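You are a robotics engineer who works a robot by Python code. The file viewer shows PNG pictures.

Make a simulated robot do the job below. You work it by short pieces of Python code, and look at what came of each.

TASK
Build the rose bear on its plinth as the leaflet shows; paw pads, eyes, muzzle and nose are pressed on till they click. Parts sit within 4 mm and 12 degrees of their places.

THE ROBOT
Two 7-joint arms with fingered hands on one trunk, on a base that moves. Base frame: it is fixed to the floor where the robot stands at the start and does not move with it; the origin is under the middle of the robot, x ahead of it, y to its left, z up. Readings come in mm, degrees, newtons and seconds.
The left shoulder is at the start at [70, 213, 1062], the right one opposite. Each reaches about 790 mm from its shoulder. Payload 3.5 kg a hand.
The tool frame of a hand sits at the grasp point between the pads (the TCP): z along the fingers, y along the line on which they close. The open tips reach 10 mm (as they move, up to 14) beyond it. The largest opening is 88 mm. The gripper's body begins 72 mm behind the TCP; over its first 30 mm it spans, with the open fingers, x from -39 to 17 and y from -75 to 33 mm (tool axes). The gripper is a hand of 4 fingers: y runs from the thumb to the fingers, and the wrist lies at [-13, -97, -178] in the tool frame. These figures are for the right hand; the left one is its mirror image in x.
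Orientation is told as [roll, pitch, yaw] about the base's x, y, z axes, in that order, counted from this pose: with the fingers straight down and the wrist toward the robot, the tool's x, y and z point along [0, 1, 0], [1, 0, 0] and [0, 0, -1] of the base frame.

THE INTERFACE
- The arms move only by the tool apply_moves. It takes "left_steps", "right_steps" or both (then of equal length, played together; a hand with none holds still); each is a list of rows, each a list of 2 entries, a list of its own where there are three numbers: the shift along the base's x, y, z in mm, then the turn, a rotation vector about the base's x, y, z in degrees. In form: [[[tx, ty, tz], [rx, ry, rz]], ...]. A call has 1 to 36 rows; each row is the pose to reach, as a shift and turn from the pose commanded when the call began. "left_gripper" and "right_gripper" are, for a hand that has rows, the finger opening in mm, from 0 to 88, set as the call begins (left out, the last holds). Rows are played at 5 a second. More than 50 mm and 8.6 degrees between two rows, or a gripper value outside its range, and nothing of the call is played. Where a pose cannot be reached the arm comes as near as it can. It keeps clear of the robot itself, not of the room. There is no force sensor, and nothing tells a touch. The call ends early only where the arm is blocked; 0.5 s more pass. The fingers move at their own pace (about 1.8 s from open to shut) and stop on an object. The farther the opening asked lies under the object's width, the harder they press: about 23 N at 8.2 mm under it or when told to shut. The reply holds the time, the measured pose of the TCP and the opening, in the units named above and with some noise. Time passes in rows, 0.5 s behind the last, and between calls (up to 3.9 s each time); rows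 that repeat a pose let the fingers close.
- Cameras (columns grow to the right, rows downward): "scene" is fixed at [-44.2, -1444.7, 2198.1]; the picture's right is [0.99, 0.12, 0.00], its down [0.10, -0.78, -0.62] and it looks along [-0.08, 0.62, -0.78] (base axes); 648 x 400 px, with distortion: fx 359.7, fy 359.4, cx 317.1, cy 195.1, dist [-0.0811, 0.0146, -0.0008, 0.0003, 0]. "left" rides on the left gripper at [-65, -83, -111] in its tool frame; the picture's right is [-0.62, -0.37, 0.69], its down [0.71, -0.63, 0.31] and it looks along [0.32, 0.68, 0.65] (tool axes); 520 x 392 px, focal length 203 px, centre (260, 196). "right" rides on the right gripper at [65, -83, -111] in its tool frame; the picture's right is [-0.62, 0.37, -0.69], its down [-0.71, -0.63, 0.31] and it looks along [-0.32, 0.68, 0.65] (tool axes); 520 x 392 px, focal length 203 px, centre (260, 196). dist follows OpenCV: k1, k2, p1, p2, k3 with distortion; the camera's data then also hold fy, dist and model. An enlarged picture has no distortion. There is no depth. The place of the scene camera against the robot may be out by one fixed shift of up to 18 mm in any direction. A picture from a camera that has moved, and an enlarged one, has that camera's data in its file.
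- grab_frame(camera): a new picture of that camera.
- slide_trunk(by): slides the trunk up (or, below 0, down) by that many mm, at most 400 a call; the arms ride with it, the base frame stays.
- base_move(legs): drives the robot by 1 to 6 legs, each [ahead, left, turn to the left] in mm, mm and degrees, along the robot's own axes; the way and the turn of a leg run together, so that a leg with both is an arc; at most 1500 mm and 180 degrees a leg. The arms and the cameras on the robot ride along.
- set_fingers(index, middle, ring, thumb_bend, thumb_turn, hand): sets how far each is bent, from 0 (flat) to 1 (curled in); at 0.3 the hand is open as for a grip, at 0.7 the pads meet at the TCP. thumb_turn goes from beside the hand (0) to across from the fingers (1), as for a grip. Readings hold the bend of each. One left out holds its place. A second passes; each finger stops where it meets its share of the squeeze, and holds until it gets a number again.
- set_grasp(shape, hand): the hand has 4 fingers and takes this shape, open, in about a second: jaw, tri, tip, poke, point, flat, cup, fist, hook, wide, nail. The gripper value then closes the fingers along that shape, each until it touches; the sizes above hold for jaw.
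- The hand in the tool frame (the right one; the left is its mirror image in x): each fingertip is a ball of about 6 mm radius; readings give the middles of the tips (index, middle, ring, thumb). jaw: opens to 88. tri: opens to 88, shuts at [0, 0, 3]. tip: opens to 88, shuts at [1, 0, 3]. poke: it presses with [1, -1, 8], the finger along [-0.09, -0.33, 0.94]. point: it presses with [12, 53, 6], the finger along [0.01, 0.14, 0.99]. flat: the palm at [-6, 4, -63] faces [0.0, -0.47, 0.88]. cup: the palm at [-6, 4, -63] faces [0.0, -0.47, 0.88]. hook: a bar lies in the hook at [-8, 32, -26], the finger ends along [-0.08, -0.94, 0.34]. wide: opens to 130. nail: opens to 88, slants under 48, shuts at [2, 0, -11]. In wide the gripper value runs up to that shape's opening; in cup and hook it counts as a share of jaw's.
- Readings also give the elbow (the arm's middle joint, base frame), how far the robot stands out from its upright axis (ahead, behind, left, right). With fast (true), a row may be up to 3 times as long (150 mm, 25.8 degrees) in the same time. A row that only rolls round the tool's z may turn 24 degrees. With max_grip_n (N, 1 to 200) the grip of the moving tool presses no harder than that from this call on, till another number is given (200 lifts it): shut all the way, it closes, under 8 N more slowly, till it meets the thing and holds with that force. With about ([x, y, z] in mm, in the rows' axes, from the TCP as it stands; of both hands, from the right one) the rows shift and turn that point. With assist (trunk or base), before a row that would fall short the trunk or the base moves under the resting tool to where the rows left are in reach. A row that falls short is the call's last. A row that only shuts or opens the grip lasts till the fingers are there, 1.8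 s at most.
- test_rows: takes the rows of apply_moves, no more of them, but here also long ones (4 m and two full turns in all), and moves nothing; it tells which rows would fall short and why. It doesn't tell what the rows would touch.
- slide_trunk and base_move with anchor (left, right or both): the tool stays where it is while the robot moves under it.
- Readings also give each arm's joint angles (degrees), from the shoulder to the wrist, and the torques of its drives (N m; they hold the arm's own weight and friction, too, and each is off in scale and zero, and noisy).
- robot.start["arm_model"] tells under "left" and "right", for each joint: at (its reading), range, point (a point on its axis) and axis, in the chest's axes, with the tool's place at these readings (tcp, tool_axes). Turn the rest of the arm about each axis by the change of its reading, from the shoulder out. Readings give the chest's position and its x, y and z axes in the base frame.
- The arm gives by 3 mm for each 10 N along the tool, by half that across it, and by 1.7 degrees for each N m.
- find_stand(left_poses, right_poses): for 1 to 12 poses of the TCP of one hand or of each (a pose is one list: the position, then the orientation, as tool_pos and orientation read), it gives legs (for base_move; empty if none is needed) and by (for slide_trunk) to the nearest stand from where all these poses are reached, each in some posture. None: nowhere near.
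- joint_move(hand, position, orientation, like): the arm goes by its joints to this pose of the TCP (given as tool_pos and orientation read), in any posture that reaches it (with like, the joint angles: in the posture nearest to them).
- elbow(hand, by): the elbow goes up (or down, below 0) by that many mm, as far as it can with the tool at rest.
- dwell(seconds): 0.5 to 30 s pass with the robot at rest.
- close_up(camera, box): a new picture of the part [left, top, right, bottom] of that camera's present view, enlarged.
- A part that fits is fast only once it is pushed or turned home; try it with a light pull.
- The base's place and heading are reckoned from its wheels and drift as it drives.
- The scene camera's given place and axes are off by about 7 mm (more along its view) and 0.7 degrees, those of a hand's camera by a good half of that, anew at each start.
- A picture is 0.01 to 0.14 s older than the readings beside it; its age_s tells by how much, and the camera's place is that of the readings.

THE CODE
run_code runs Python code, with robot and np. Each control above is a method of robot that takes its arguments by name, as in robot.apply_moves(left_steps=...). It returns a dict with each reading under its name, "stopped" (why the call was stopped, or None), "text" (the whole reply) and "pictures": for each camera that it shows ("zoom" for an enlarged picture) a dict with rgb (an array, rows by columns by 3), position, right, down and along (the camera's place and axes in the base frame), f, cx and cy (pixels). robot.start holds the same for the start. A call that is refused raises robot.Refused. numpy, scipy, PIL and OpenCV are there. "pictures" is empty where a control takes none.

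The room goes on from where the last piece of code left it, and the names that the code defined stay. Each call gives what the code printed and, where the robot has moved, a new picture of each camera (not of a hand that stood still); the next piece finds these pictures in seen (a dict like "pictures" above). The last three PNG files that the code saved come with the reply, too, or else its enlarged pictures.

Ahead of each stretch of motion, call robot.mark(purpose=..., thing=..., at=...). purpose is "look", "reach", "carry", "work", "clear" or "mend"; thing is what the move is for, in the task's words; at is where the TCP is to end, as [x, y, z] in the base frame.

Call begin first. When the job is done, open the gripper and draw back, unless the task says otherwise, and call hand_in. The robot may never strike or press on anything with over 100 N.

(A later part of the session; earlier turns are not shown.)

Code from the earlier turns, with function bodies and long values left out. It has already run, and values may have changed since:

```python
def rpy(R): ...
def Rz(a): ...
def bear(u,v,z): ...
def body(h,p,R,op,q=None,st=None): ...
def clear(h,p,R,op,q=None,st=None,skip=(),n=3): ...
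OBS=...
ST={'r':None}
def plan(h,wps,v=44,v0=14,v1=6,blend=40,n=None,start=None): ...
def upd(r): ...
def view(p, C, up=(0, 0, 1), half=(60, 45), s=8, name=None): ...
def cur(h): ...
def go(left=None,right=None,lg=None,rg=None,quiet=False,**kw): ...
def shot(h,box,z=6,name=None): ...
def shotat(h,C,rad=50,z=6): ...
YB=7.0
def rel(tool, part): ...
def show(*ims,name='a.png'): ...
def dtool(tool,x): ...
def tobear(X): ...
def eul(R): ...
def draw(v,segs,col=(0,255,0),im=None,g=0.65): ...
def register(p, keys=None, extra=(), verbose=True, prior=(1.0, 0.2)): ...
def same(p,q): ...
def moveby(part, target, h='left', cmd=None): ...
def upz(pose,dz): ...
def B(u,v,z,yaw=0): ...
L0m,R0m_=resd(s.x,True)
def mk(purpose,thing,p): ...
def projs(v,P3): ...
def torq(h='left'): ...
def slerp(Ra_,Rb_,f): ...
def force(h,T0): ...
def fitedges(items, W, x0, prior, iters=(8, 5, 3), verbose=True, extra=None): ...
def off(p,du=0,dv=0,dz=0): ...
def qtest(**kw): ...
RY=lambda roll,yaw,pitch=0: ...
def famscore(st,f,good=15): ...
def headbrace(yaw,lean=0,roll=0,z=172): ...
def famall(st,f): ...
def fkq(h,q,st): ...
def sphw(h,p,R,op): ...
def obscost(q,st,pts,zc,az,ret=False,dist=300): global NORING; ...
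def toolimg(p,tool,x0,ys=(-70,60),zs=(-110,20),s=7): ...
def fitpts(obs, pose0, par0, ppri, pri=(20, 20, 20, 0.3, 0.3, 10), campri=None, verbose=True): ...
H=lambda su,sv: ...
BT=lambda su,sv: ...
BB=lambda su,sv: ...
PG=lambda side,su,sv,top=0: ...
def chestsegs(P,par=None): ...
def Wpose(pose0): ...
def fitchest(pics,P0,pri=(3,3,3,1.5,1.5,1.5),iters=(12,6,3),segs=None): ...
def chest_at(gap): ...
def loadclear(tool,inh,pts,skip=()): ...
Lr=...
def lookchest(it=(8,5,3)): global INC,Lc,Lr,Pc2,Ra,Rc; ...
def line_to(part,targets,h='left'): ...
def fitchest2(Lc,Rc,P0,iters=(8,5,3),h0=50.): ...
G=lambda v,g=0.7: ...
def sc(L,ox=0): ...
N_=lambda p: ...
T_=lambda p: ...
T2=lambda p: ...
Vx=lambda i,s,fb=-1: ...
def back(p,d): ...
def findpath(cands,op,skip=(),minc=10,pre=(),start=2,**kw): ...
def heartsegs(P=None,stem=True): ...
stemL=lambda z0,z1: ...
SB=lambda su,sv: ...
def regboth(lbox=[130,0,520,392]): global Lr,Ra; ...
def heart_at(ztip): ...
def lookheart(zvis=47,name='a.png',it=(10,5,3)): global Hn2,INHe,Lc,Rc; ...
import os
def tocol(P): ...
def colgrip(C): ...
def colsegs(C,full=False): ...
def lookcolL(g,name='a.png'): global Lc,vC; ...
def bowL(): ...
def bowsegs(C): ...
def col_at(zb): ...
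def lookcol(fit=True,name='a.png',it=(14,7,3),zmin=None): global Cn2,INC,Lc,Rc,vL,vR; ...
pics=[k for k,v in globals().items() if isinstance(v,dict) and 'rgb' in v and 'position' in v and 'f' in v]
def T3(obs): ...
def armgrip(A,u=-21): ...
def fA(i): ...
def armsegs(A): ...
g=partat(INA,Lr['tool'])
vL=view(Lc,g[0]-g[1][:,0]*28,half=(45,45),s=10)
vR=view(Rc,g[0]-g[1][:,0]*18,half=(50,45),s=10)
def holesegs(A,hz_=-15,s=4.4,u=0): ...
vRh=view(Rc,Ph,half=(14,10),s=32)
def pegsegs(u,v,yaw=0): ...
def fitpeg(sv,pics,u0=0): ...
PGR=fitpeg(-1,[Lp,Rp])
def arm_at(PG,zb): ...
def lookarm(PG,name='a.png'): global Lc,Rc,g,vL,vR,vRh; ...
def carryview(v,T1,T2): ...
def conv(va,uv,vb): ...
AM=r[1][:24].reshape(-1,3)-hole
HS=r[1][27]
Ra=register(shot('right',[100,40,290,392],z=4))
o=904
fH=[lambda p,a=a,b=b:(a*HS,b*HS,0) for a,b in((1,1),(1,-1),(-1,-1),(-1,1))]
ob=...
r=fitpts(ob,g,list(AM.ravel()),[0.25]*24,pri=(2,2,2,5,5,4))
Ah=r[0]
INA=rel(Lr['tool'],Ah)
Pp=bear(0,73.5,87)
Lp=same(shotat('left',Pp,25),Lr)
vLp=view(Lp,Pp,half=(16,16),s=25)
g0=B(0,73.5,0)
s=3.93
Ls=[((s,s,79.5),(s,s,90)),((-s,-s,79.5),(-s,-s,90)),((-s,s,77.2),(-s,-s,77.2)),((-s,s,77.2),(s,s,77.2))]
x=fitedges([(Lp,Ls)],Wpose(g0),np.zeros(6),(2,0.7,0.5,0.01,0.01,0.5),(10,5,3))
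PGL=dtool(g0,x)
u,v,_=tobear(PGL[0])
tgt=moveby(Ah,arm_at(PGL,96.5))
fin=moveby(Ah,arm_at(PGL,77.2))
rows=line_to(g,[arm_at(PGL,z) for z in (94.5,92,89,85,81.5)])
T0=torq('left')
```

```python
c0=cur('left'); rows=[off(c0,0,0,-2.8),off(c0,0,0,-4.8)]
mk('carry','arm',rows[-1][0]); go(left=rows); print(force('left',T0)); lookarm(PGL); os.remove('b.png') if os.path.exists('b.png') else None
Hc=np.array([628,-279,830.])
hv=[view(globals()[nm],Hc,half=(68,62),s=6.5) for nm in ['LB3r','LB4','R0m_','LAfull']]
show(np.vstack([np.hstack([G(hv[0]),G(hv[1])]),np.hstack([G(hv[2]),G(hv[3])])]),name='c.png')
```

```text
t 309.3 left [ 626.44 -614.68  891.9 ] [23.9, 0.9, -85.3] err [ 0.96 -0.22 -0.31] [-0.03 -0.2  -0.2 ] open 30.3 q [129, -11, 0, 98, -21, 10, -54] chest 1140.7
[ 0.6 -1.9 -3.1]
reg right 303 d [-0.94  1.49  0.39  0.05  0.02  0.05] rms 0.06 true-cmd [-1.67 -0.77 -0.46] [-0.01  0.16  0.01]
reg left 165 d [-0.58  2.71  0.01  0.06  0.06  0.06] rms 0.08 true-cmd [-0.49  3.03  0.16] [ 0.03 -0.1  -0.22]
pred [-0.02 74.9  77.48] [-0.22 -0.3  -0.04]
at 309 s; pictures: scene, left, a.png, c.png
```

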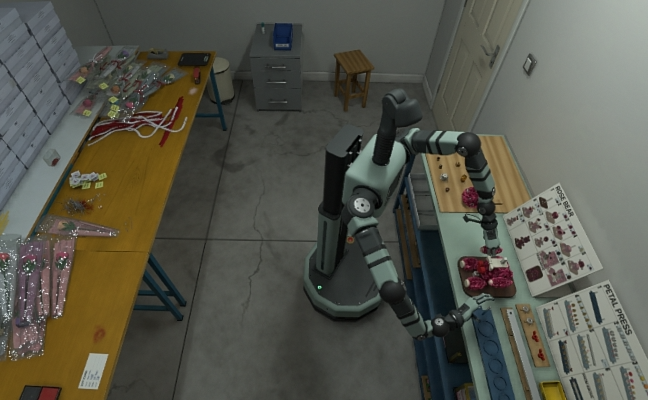

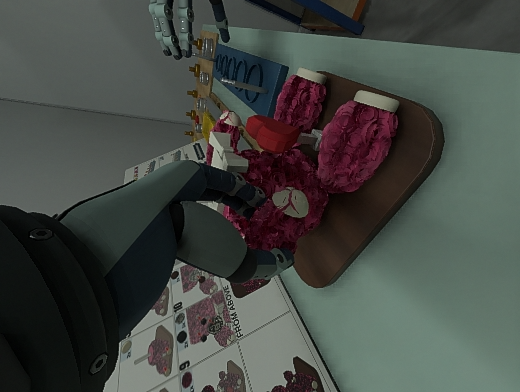

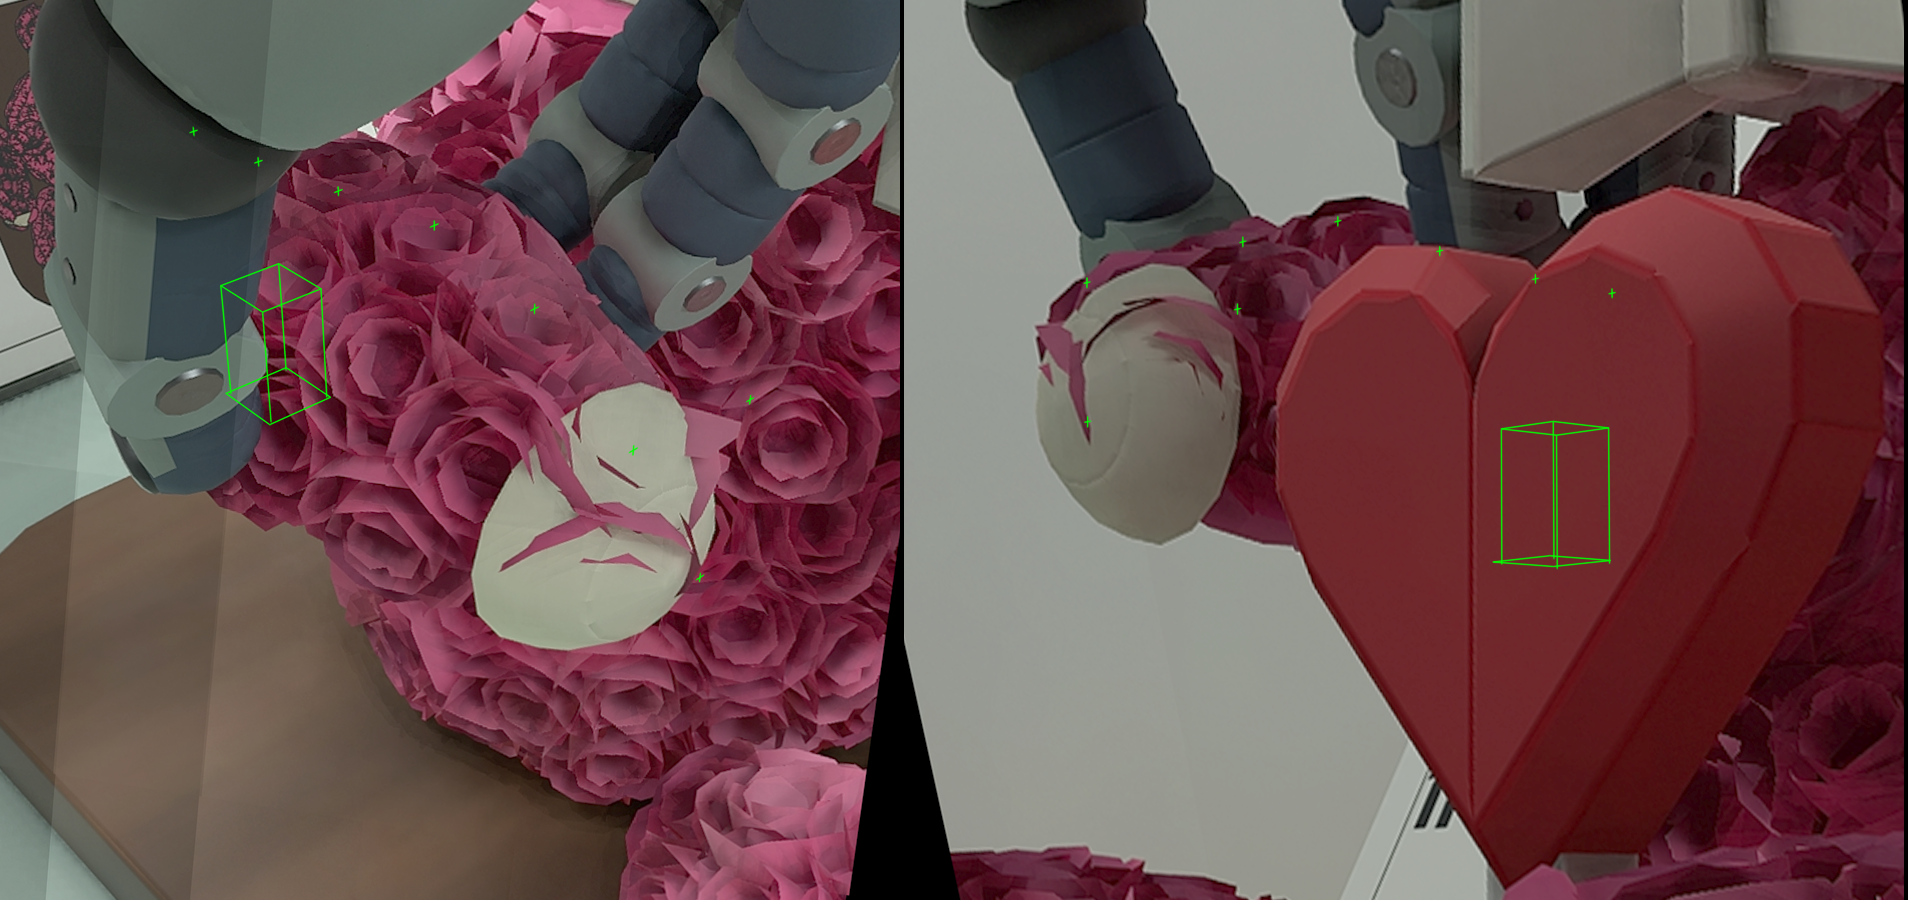

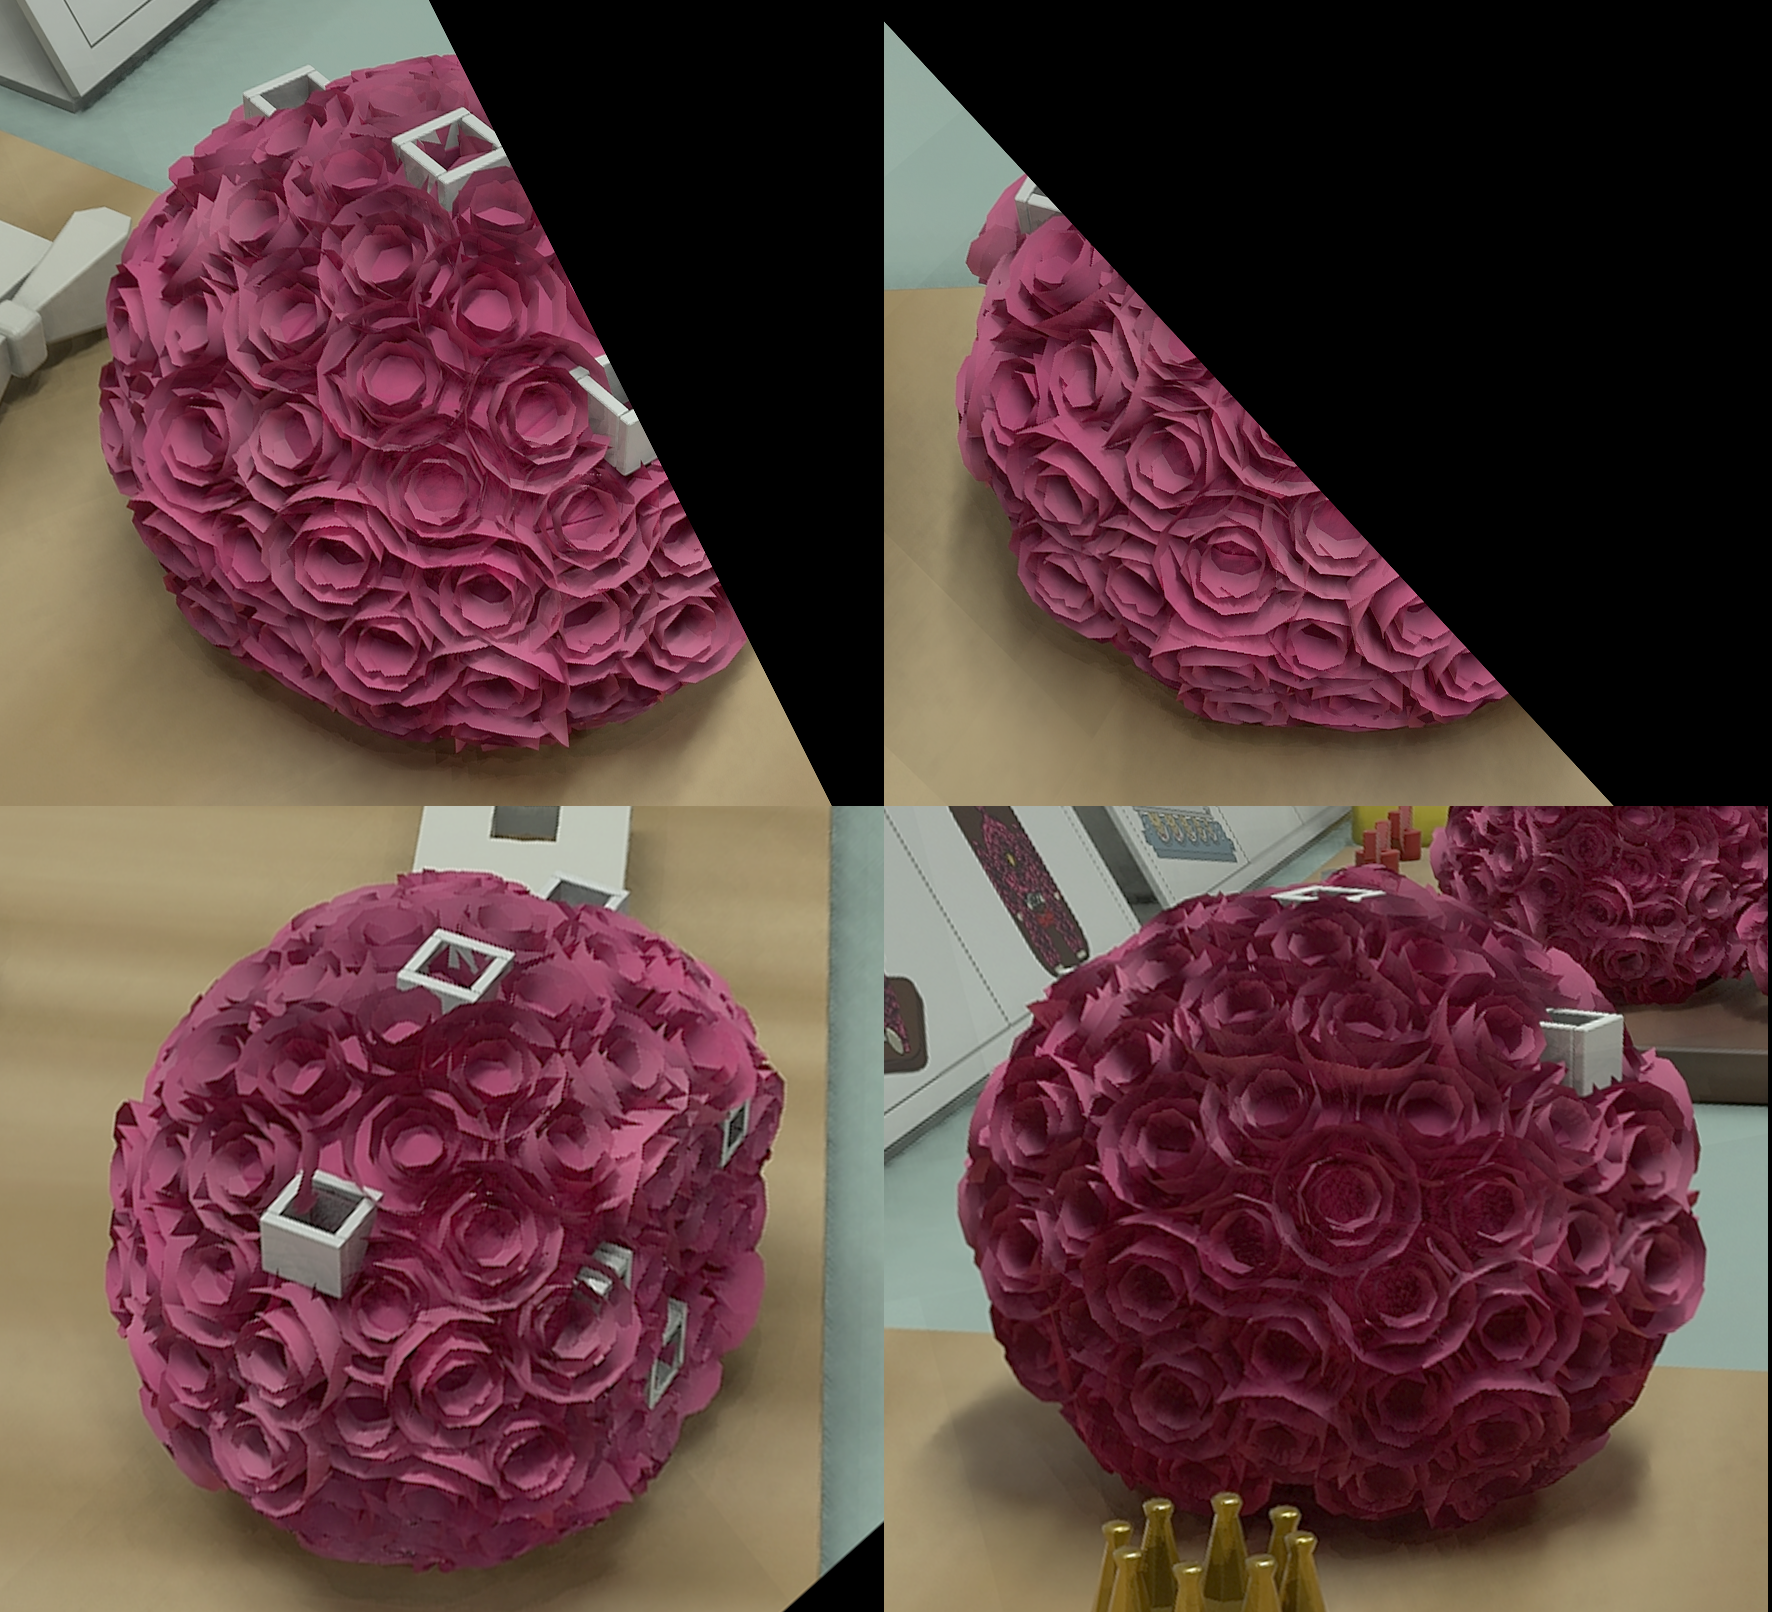

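```python
Rhd=same(shotat('right',Hc,75),Ra)
hv2=[view(Rhd,Hc,half=(68,62),s=6.5),view(L0m,Hc,half=(68,62),s=6.5)]
show(G(hv2[0]),G(hv2[1]),name='a.png')
for nm in pics:
    p=globals()[nm]
    try:
        uv=projs(p,[Hc]); Hh,Ww=p['rgb'].shape[:2]; d=np.linalg.norm(Hc-np.array(p['position']))
        if 0<uv[0][0]<Ww and 0<uv[0][1]<Hh and (Hc-np.array(p['position']))@np.array(p['along'])>0 and d<700: print(nm,np.round(p['position']),round(d),round(p['f']/d,2))
    except Exception as e: pass
for op in (88,100,110,125):
    P_b,r_b=body('left',np.zeros(3),np.eye(3),op)[:2]; print(op,[(np.round(a).astype(int).tolist(),b) for a,b in list(zip(P_b,r_b))[:6]+list(zip(P_b,r_b))[18:23]])
```

```text
R0 [ 282. -360. 1158.] 484 2.5
RT0 [ 282. -360. 1158.] 484 2.5
R0s [ 276. -359. 1158.] 488 2.48
R0m_ [ 276. -358. 1155.] 486 2.49
L15 [ 461. -742. 1123.] 573 1.06
Lb [ 633. -195.  928.] 129 6.27
Rw [ 497. -794.  972.] 550 0.74
Rtest [ 443. -906.  861.] 655 0.62
LB3 [ 475.  -80. 1067.] 345 3.51
LB3r [ 475.  -82. 1067.] 344 3.53
Rb3 [ 442. -906.  861.] 654 1.55
LB5 [437.  35. 982.] 397 2.55
LB6 [463.  36. 937.] 371 2.73
88 [([-5, 50, 3], np.float64(6.3)), ([-5, 53, -13], np.float64(7.5)), ([-5, 45, -36], np.float64(8.5)), ([-5, 37, -50], np.float64(9.0)), ([-5, 27, -65], np.float64(11.0)), ([-5, 15, -80], np.float64(14.0)), ([0, -50, 3], np.float64(6.5)), ([0, -52, -15], np.float64(8.5)), ([0, -39, -31], np.float64(9.0)), ([0, -35, -49], np.float64(12.0)), ([2, -28, -72], np.float64(18.0))]
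100 [([-5, 56, -2], np.float64(6.3)), ([-5, 59, -18], np.float64(7.5)), ([-5, 49, -36], np.float64(8.5)), ([-5, 39, -50], np.float64(9.0)), ([-5, 27, -65], np.float64(11.0)), ([-5, 15, -80], np.float64(14.0)), ([0, -56, -2], np.float64(6.5)), ([0, -54, -17], np.float64(8.5)), ([0, -42, -31], np.float64(9.0)), ([0, -37, -49], np.float64(12.0)), ([2, -28, -72], np.float64(18.0))]
110 [([-5, 61, -5], np.float64(6.3)), ([-5, 64, -21], np.float64(7.5)), ([-5, 52, -36], np.float64(8.5)), ([-5, 40, -50], np.float64(9.0)), ([-5, 27, -65], np.float64(11.0)), ([-5, 15, -80], np.float64(14.0)), ([0, -61, -5], np.float64(6.5)), ([0, -55, -18], np.float64(8.5)), ([0, -44, -31], np.float64(9.0)), ([0, -38, -49], np.float64(12.0)), ([2, -28, -72], np.float64(18.0))]
125 [([-5, 68, -9], np.float64(6.3)), ([-5, 72, -25], np.float64(7.5)), ([-5, 56, -36], np.float64(8.5)), ([-5, 43, -50], np.float64(9.0)), ([-5, 27, -65], np.float64(11.0)), ([-5, 15, -80], np.float64(14.0)), ([0, -68, -9], np.float64(6.5)), ([0, -58, -20], np.float64(8.5)), ([0, -47, -31], np.float64(9.0)), ([0, -41, -49], np.float64(12.0)), ([2, -28, -72], np.float64(18.0))]
at 309 s; pictures: a.png
```

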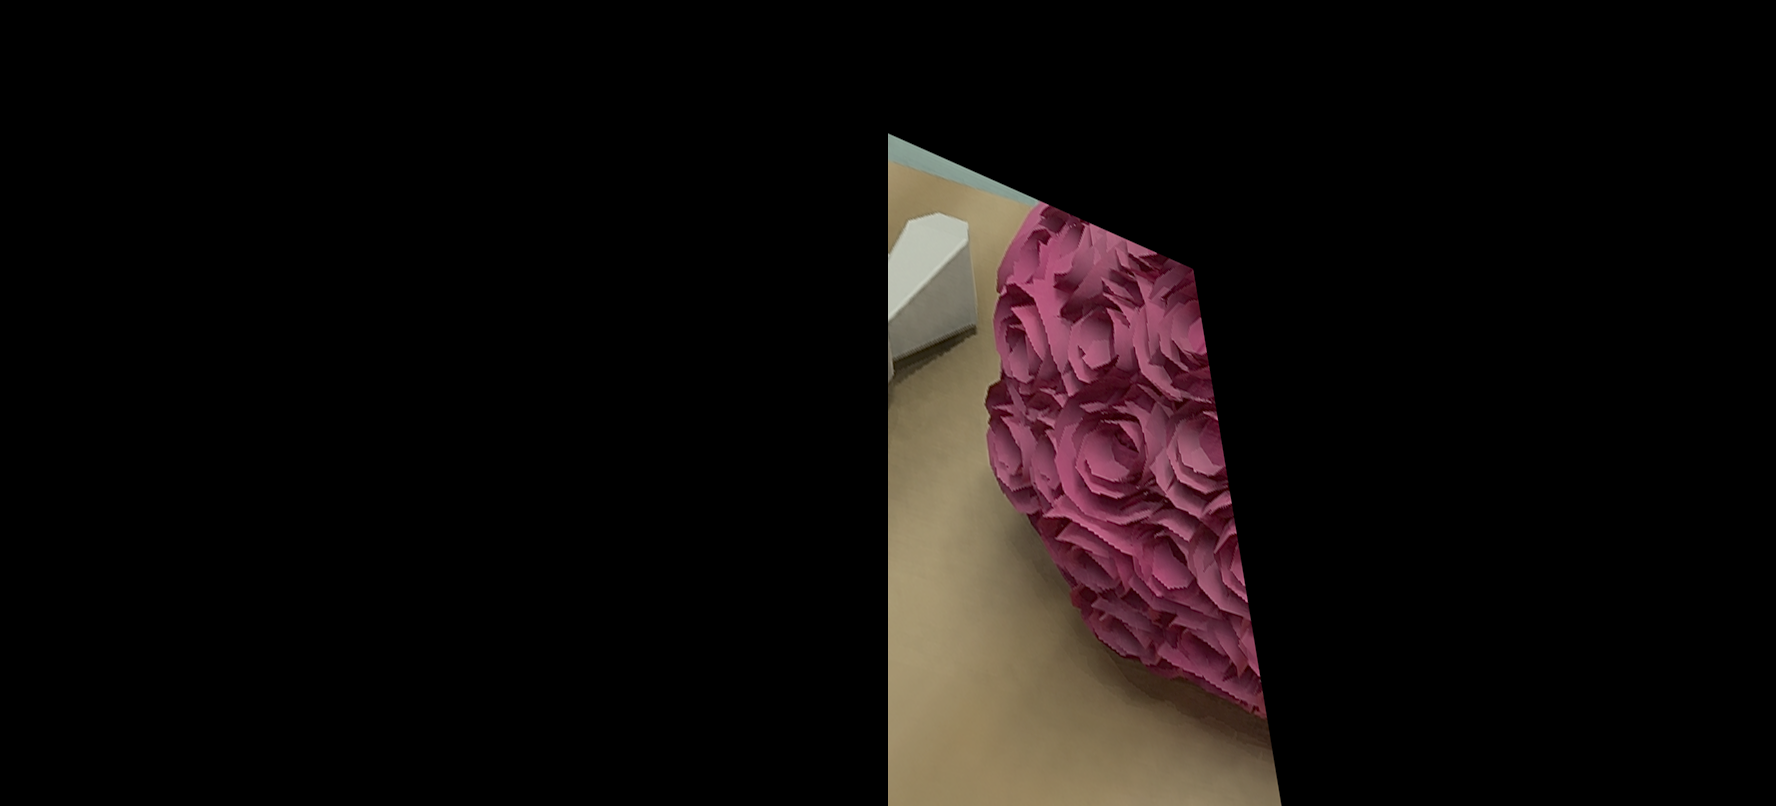

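```python
print(Rhd['rgb'].shape,projs(Rhd,[Hc]))
Rw_=same(shot('right',[170,0,300,130],z=6),Ra); print(projs(Rw_,[Hc]),Rw_['rgb'].shape)
hv2=[view(globals()[nm],Hc,half=(68,62),s=6.5) for nm in ['Robs','Rb3','L15','LB5']]
show(np.vstack([np.hstack([G(hv2[0]),G(hv2[1])]),np.hstack([G(hv2[2]),G(hv2[3])])]),name='a.png')
```

```text
(392, 575, 3) [[ 323.86 -451.35]]
[[-197.94 -445.38]] (778, 779, 3)
at 309 s; pictures: a.png
```

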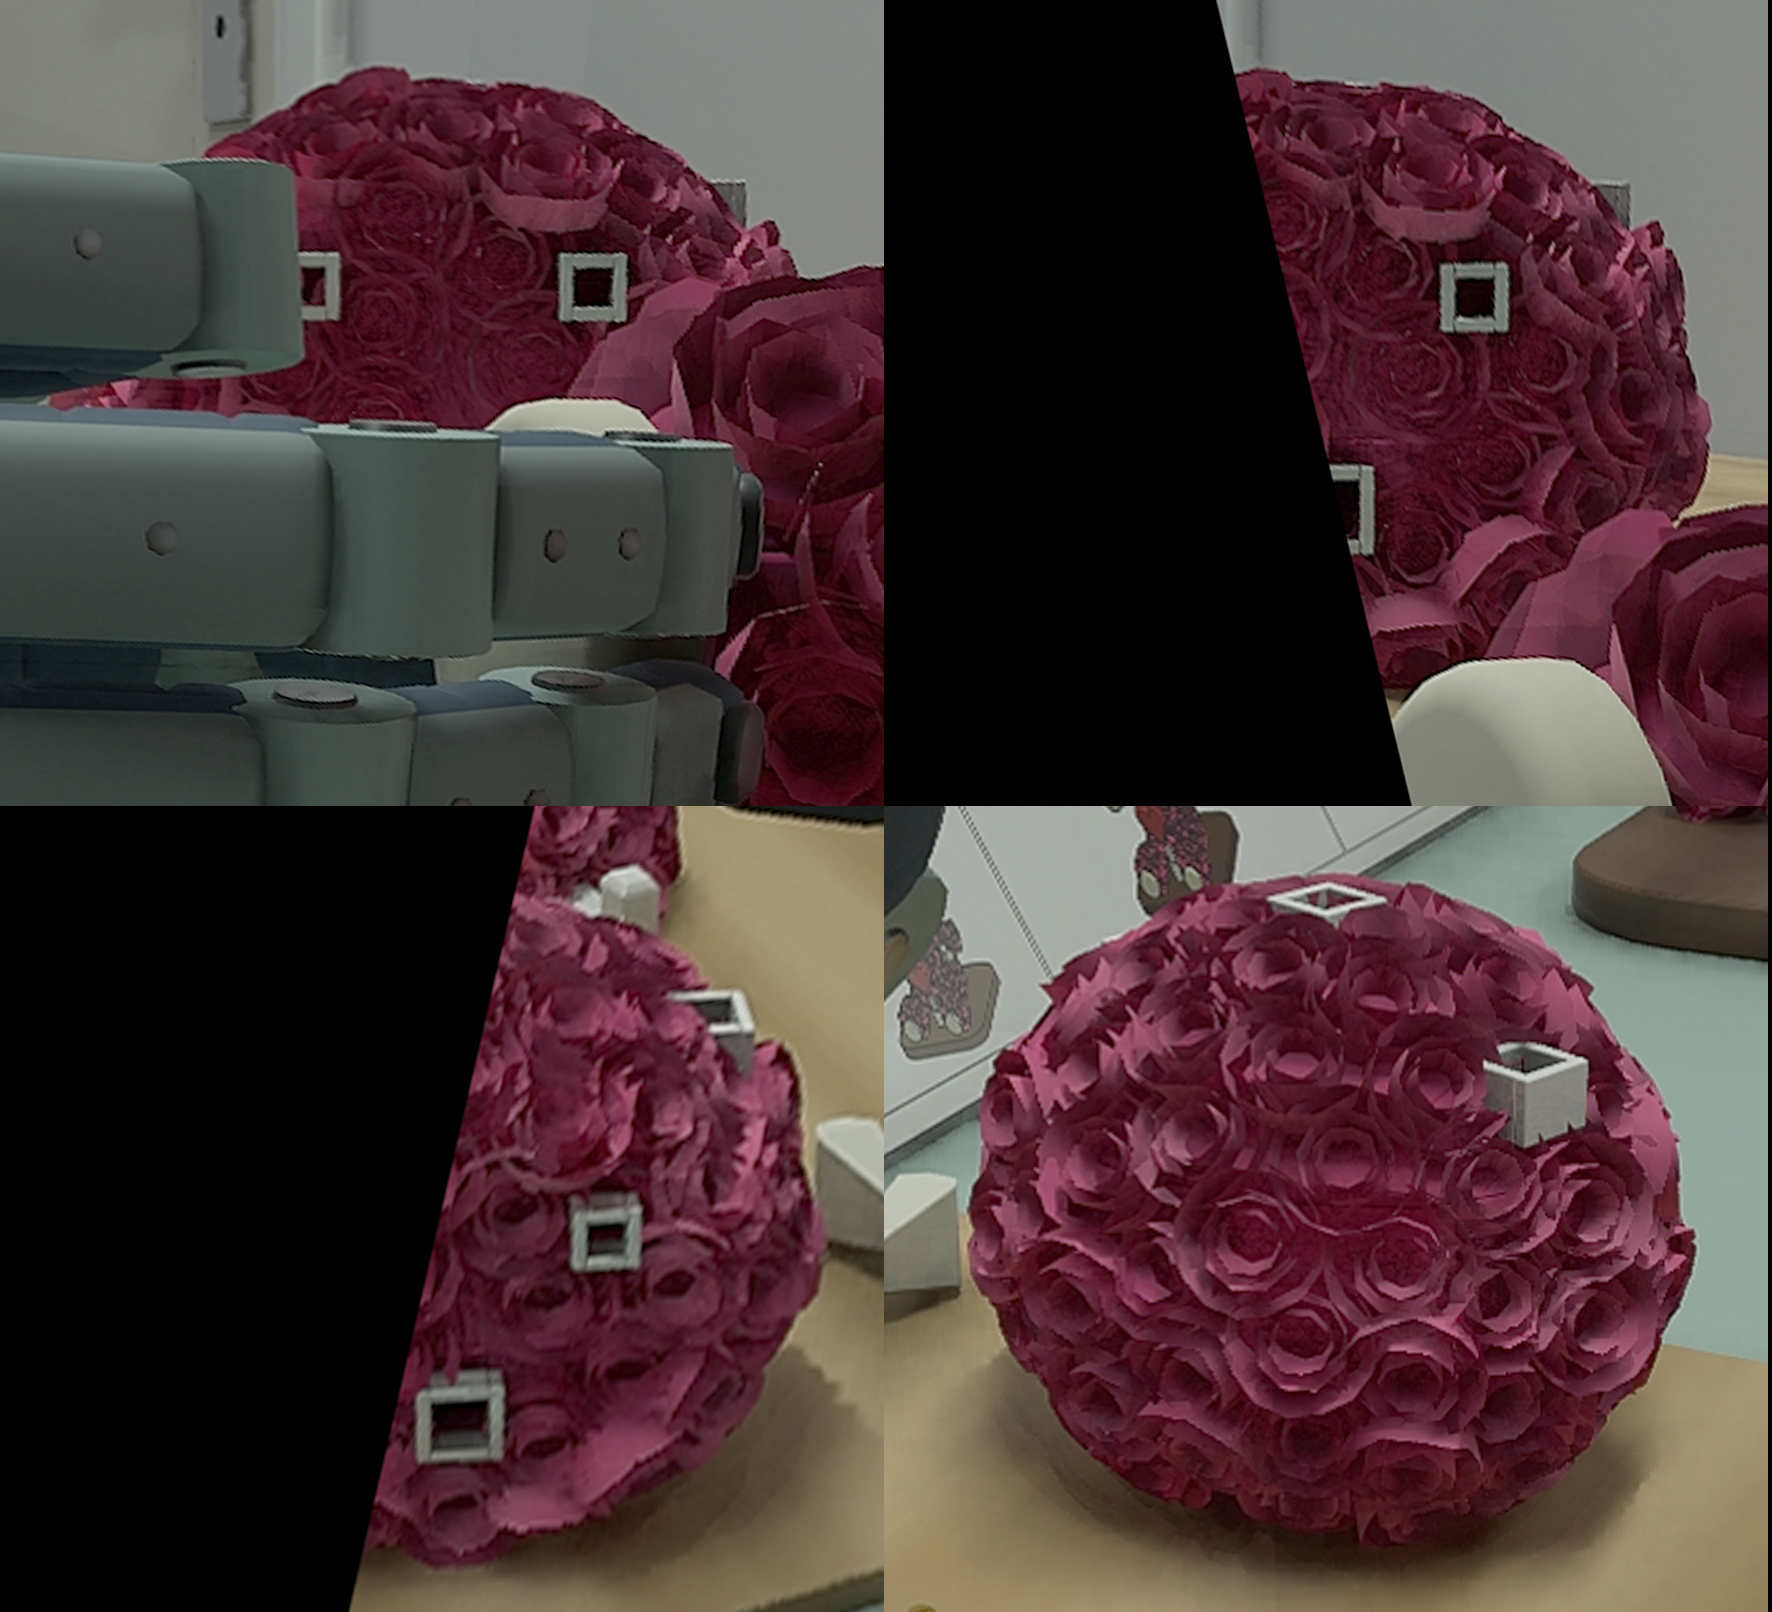

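```python
# par: 0 zc,1 sc,2 ve,3 ze,4 se,5 ue,6 vy,7 zy,8 sy,9 um,10 zm,11 sm
def cr(a,b): return lambda p:(a*p[1],b*p[1],p[0])
def er(sv,a,b): return lambda p:(a*p[4],sv*p[2]+b*p[4],p[3])
def ey_(sv,b,c): return lambda p:(p[5],sv*p[6]+b*p[8],p[7]+c*p[8])
def mz(b,c): return lambda p:(p[9],b*p[11],p[10]+c*p[11])
Y=806;X=884
ob=[(hv[2],1,[(cr(1,1),(398,978-Y)),(cr(1,-1),(438,929-Y)),(cr(-1,-1),(514,953-Y)),(cr(-1,1),(474,1002-Y)),(er(1,1,1),(260,1216-Y)),(er(1,1,-1),(302,1168-Y)),(er(1,-1,-1),(378,1194-Y)),(er(1,-1,1),(338,1241-Y)),(er(-1,1,-1),(553,873-Y)),(er(-1,-1,-1),(628,892-Y)),(mz(-1,1),(685,1304-Y)),(mz(1,-1),(650,1408-Y)),(ey_(-1,-1,1),(749,1102-Y)),(ey_(-1,1,-1),(722,1168-Y))]),
 (hv[0],1,[(cr(1,-1),(393,139)),(cr(-1,-1),(465,107)),(cr(1,1),(443,183)),(er(-1,1,-1),(243,97)),(er(-1,-1,-1),(310,65)),(er(1,1,1),(623,414)),(er(1,1,-1),(571,370))]),
 (hv2[3],1,[(cr(1,-1),(1269-X,901-Y)),(cr(-1,-1),(1325-X,884-Y)),(cr(-1,1),(1386-X,900-Y)),(cr(1,1),(1331-X,921-Y)),(er(1,-1,-1),(1527-X,1042-Y)),(er(1,-1,1),(1588-X,1060-Y)),(er(1,1,1),(1528-X,1081-Y))]),
 (hv2[0],1,[(ey_(-1,1,1),(559,253)),(ey_(-1,-1,1),(627,254)),(ey_(-1,-1,-1),(627,322)),(ey_(-1,1,-1),(559,321)),(ey_(1,-1,1),(340,253)),(ey_(1,-1,-1),(340,321)),(er(-1,-1,-1),(746,181))]),
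 (hv2[1],1,[(ey_(-1,1,1),(1441-X,262)),(ey_(-1,-1,1),(1508-X,263)),(ey_(-1,-1,-1),(1508-X,333)),(ey_(-1,1,-1),(1441-X,332)),(mz(-1,1),(1373-X,465)),(mz(-1,-1),(1373-X,555)),(er(-1,-1,-1),(1630-X,183))]),
 (hv2[2],1.5,[(ey_(-1,1,1),(571,1207-Y)),(ey_(-1,-1,1),(642,1207-Y)),(ey_(-1,-1,-1),(640,1269-Y)),(ey_(-1,1,-1),(571,1270-Y)),(mz(1,1),(417,1386-Y)),(mz(-1,1),(505,1386-Y)),(mz(-1,-1),(503,1462-Y)),(mz(1,-1),(417,1462-Y)),(er(-1,-1,-1),(754,1029-Y)),(er(-1,1,-1),(745,991-Y))])]
r=fitpts(ob,(np.array([627,-281,788.5]),Rz(73.5)),[89,6.2,41,76,6.2,-38,20,59,5,-40,27,6.5],[5]*12,pri=(5,5,0.01,0.3,0.3,5),campri=[2,0.3,2,1.5,1.5,2])
HEAD0,HP=r
def headL(p=None,which='cemy'):
    p=HP if p is None else p; L=[]
    def sq(P): return [(P[i],P[(i+1)%4]) for i in range(4)]
    c4=((1,1),(1,-1),(-1,-1),(-1,1))
    if 'c' in which: L+=sq([cr(a,b)(p) for a,b in c4])
    for sv in(1,-1):
        if 'e' in which: L+=sq([er(sv,a,b)(p) for a,b in c4])
        if 'y' in which: L+=sq([ey_(sv,a,b)(p) for a,b in c4])
    if 'm' in which: L+=sq([mz(a,b)(p) for a,b in c4])
    return L
def tow(A,L): return [(A[0]+A[1]@np.array(a,float),A[0]+A[1]@np.array(b,float)) for a,b in L]
def ellsegs(A,c,r3,n=36):
    t=np.linspace(0,2*np.pi,n+1); L=[]
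    for i,j in((0,1),(0,2),(1,2)):
        P=np.zeros((n+1,3)); P[:,i]=r3[i]*np.cos(t); P[:,j]=r3[j]*np.sin(t); P+=c
        L+=[(P[k],P[k+1]) for k in range(n)]
    return tow(A,L)
sg=tow(HEAD0,headL())+ellsegs(HEAD0,np.array([0,0,41.]),(46,52,45))
show(np.vstack([np.hstack([draw(hv[2],sg),draw(hv[3],sg)]),np.hstack([draw(hv2[1],sg),draw(hv2[3],sg)])]),name='a.png')
```

```text
pose [ 627.98 -282.54  788.5 ] [ 0.22  0.26 74.58] sd [0.48 0.61 0.01 0.2  0.09 0.1 ]
par [ 88.97   6.2   39.97  74.24   5.95 -36.79  20.82  57.37   4.91 -36.79  26.7    6.32] sd [0.52 0.05 0.09 0.53 0.05 0.23 0.06 0.55 0.03 0.29 0.57 0.07] cam [-0.4 -1.5  0.5 -0.1  0.1  0.2  0.4 -2.6 -1.2  1.3  0.4 -1.1  1.5  0.4 -1.2  1.4 -0.4 -1.9]
res max 18.3 rms 2.5
at 309 s; pictures: a.png
```

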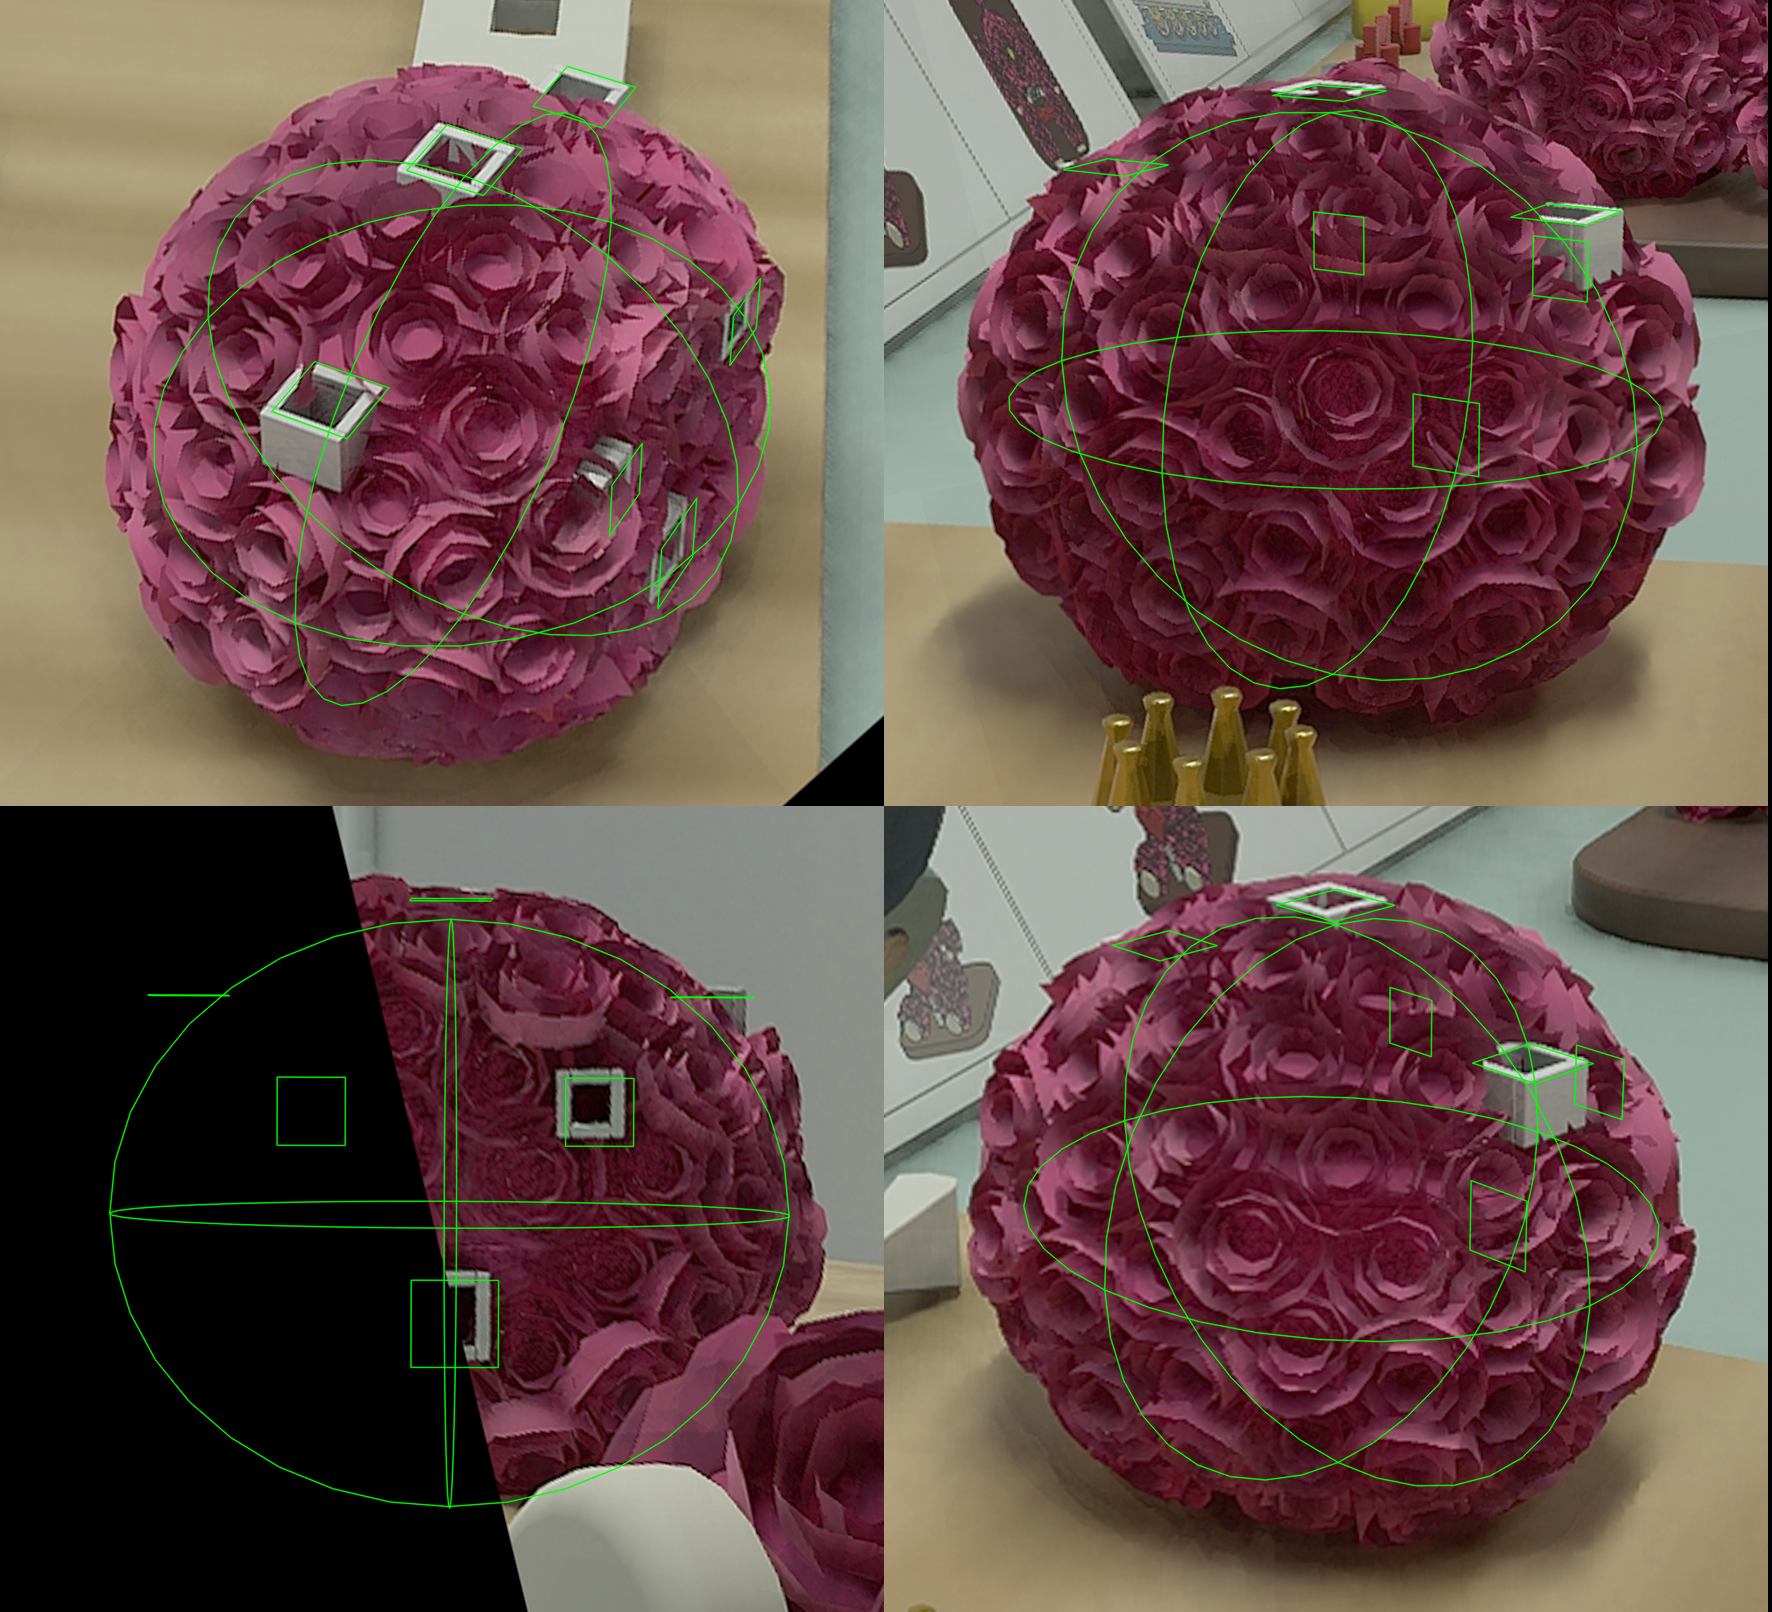

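```python
OBS['armL']=('ell',bear(-14,74.6,92),(47,18,17),YB)
OBS['head']=('ell',HEAD0[0]+[0,0,41],(50,54,48),74.6)
RlocH=B(0,0,0)[1].T@RY(0,-60); print(np.round(RlocH,2))
def headgrip(Hd,zt=42.,xo=4.):
    R=Hd[1]@RlocH; return (Hd[0]+Hd[1]@np.array([0,0,zt])-R[:,0]*xo,R)
HEAD0=(HEAD0[0],Rz(74.6)); gH=headgrip(HEAD0); print(gH[0],rpy(gH[1]))
c0=cur('left'); preH=upz(gH,68)
cands=[[off(c0,2,8,40),(bear(-15,130,150),slerp(c0[1],preH[1],0.15)),(np.array([628,-370,925.]),slerp(c0[1],preH[1],0.8)),preH]]
p_=findpath(cands,41,skip=('armL','pegL'),minc=1,pre=[c0],start=2)
print([clear('left',*p,41,n=1)[0][:2] for p in p_])
fin=headgrip(B(0,0,119.1)); hi=upz(fin,55)
print(qtest(left=p_+[gH,upz(gH,60),(0.5*(gH[0]+hi[0])+[0,0,60],slerp(gH[1],hi[1],.5)),hi,fin]))
print(clear('left',*fin,104,n=3),clear('left',*fin,124,n=3))
```

```text
[[ 0.87  0.5   0.  ]
 [ 0.5  -0.87  0.  ]
 [ 0.    0.   -1.  ]]
[ 628.98 -286.41  830.5 ] [ 0.   0.  14.6]
0 19 (12.3, 'bow', 1) [(0.3, 'bow', 2), (5.6, 'bow', 2)] (True, 'test: every row is in reach')
[(-0.6, 'armL'), (2.4, 'armL'), (9.9, 'armL'), (20.0, 'armL'), (27.8, 'armL'), (40.8, 'armL'), (54.6, 'armL'), (71.2, 'armL'), (90.1, 'armL'), (108.7, 'pad1'), (113.9, 'pad1'), (106.0, 'head'), (91.2, 'head'), (75.9, 'head'), (54.6, 'head'), (31.6, 'head'), (21.1, 'head'), (17.6, 'head'), (16.1, 'head')]
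(True, 'test: every row is in reach')
[(33.2, 'post', 12), (39.2, 'bow', 18), (46.5, 'collar', 18)] [(33.2, 'post', 12), (47.4, 'bow', 18), (56.3, 'collar', 18)]
at 309 s; pictures: scene
```

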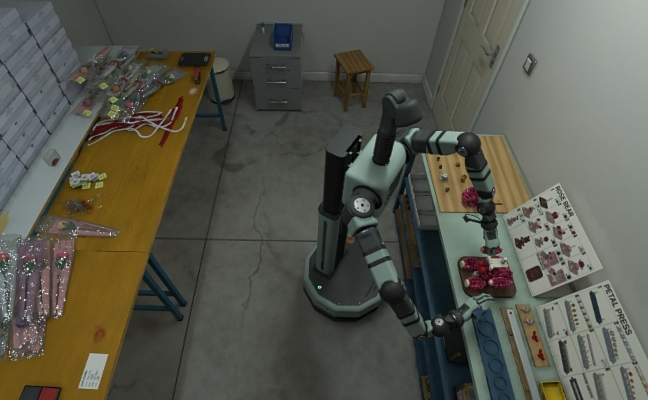

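```python
mk('reach','head',gH[0]); go(left=p_,lg=41)
upd(robot.set_grasp(shape='wide',hand='left')); NORING=False
print(ST['r']['left_opening'],ST['r']['left_fingertips'])
Ra=register(shot('right',[100,40,290,392],z=4))
LH=shot('left',[130,0,520,392],z=5)
vH=view(same(shotat('right',bear(-30,0,95),110),Ra),bear(-25,0,100),half=(95,60),s=5)
vA=view(LH,HEAD0[0]+[0,0,70],half=(80,70),s=6)
show(draw(vH,armsegs(arm_at(PGL,77.2))+armsegs(arm_at(PGR,77.2))+bowsegs(col_at(111.35))),draw(vA,tow(HEAD0,headL())))
```

```text
t 315.1 left [ 629.73 -287.36  898.8 ] [0.0, 0.1, 14.3] err [ 0.75 -0.95  0.3 ] [-0.03  0.1  -0.04] open 40.9 q [142, 9, -17, 124, 10, 18, 22] chest 1140.3
127.5 [[-5.2, 68.9, -11.1], [9.1, 69.1, -9.4], [24.7, 65.5, -10.8], [-0.3, -68.7, -10.7]]
reg right 309 d [-0.84  1.6   0.36  0.07  0.02  0.16] rms 0.06 true-cmd [-1.21 -0.21 -0.55] [-0.03  0.19  0.02]
at 316 s; pictures: scene, left, a.png
```

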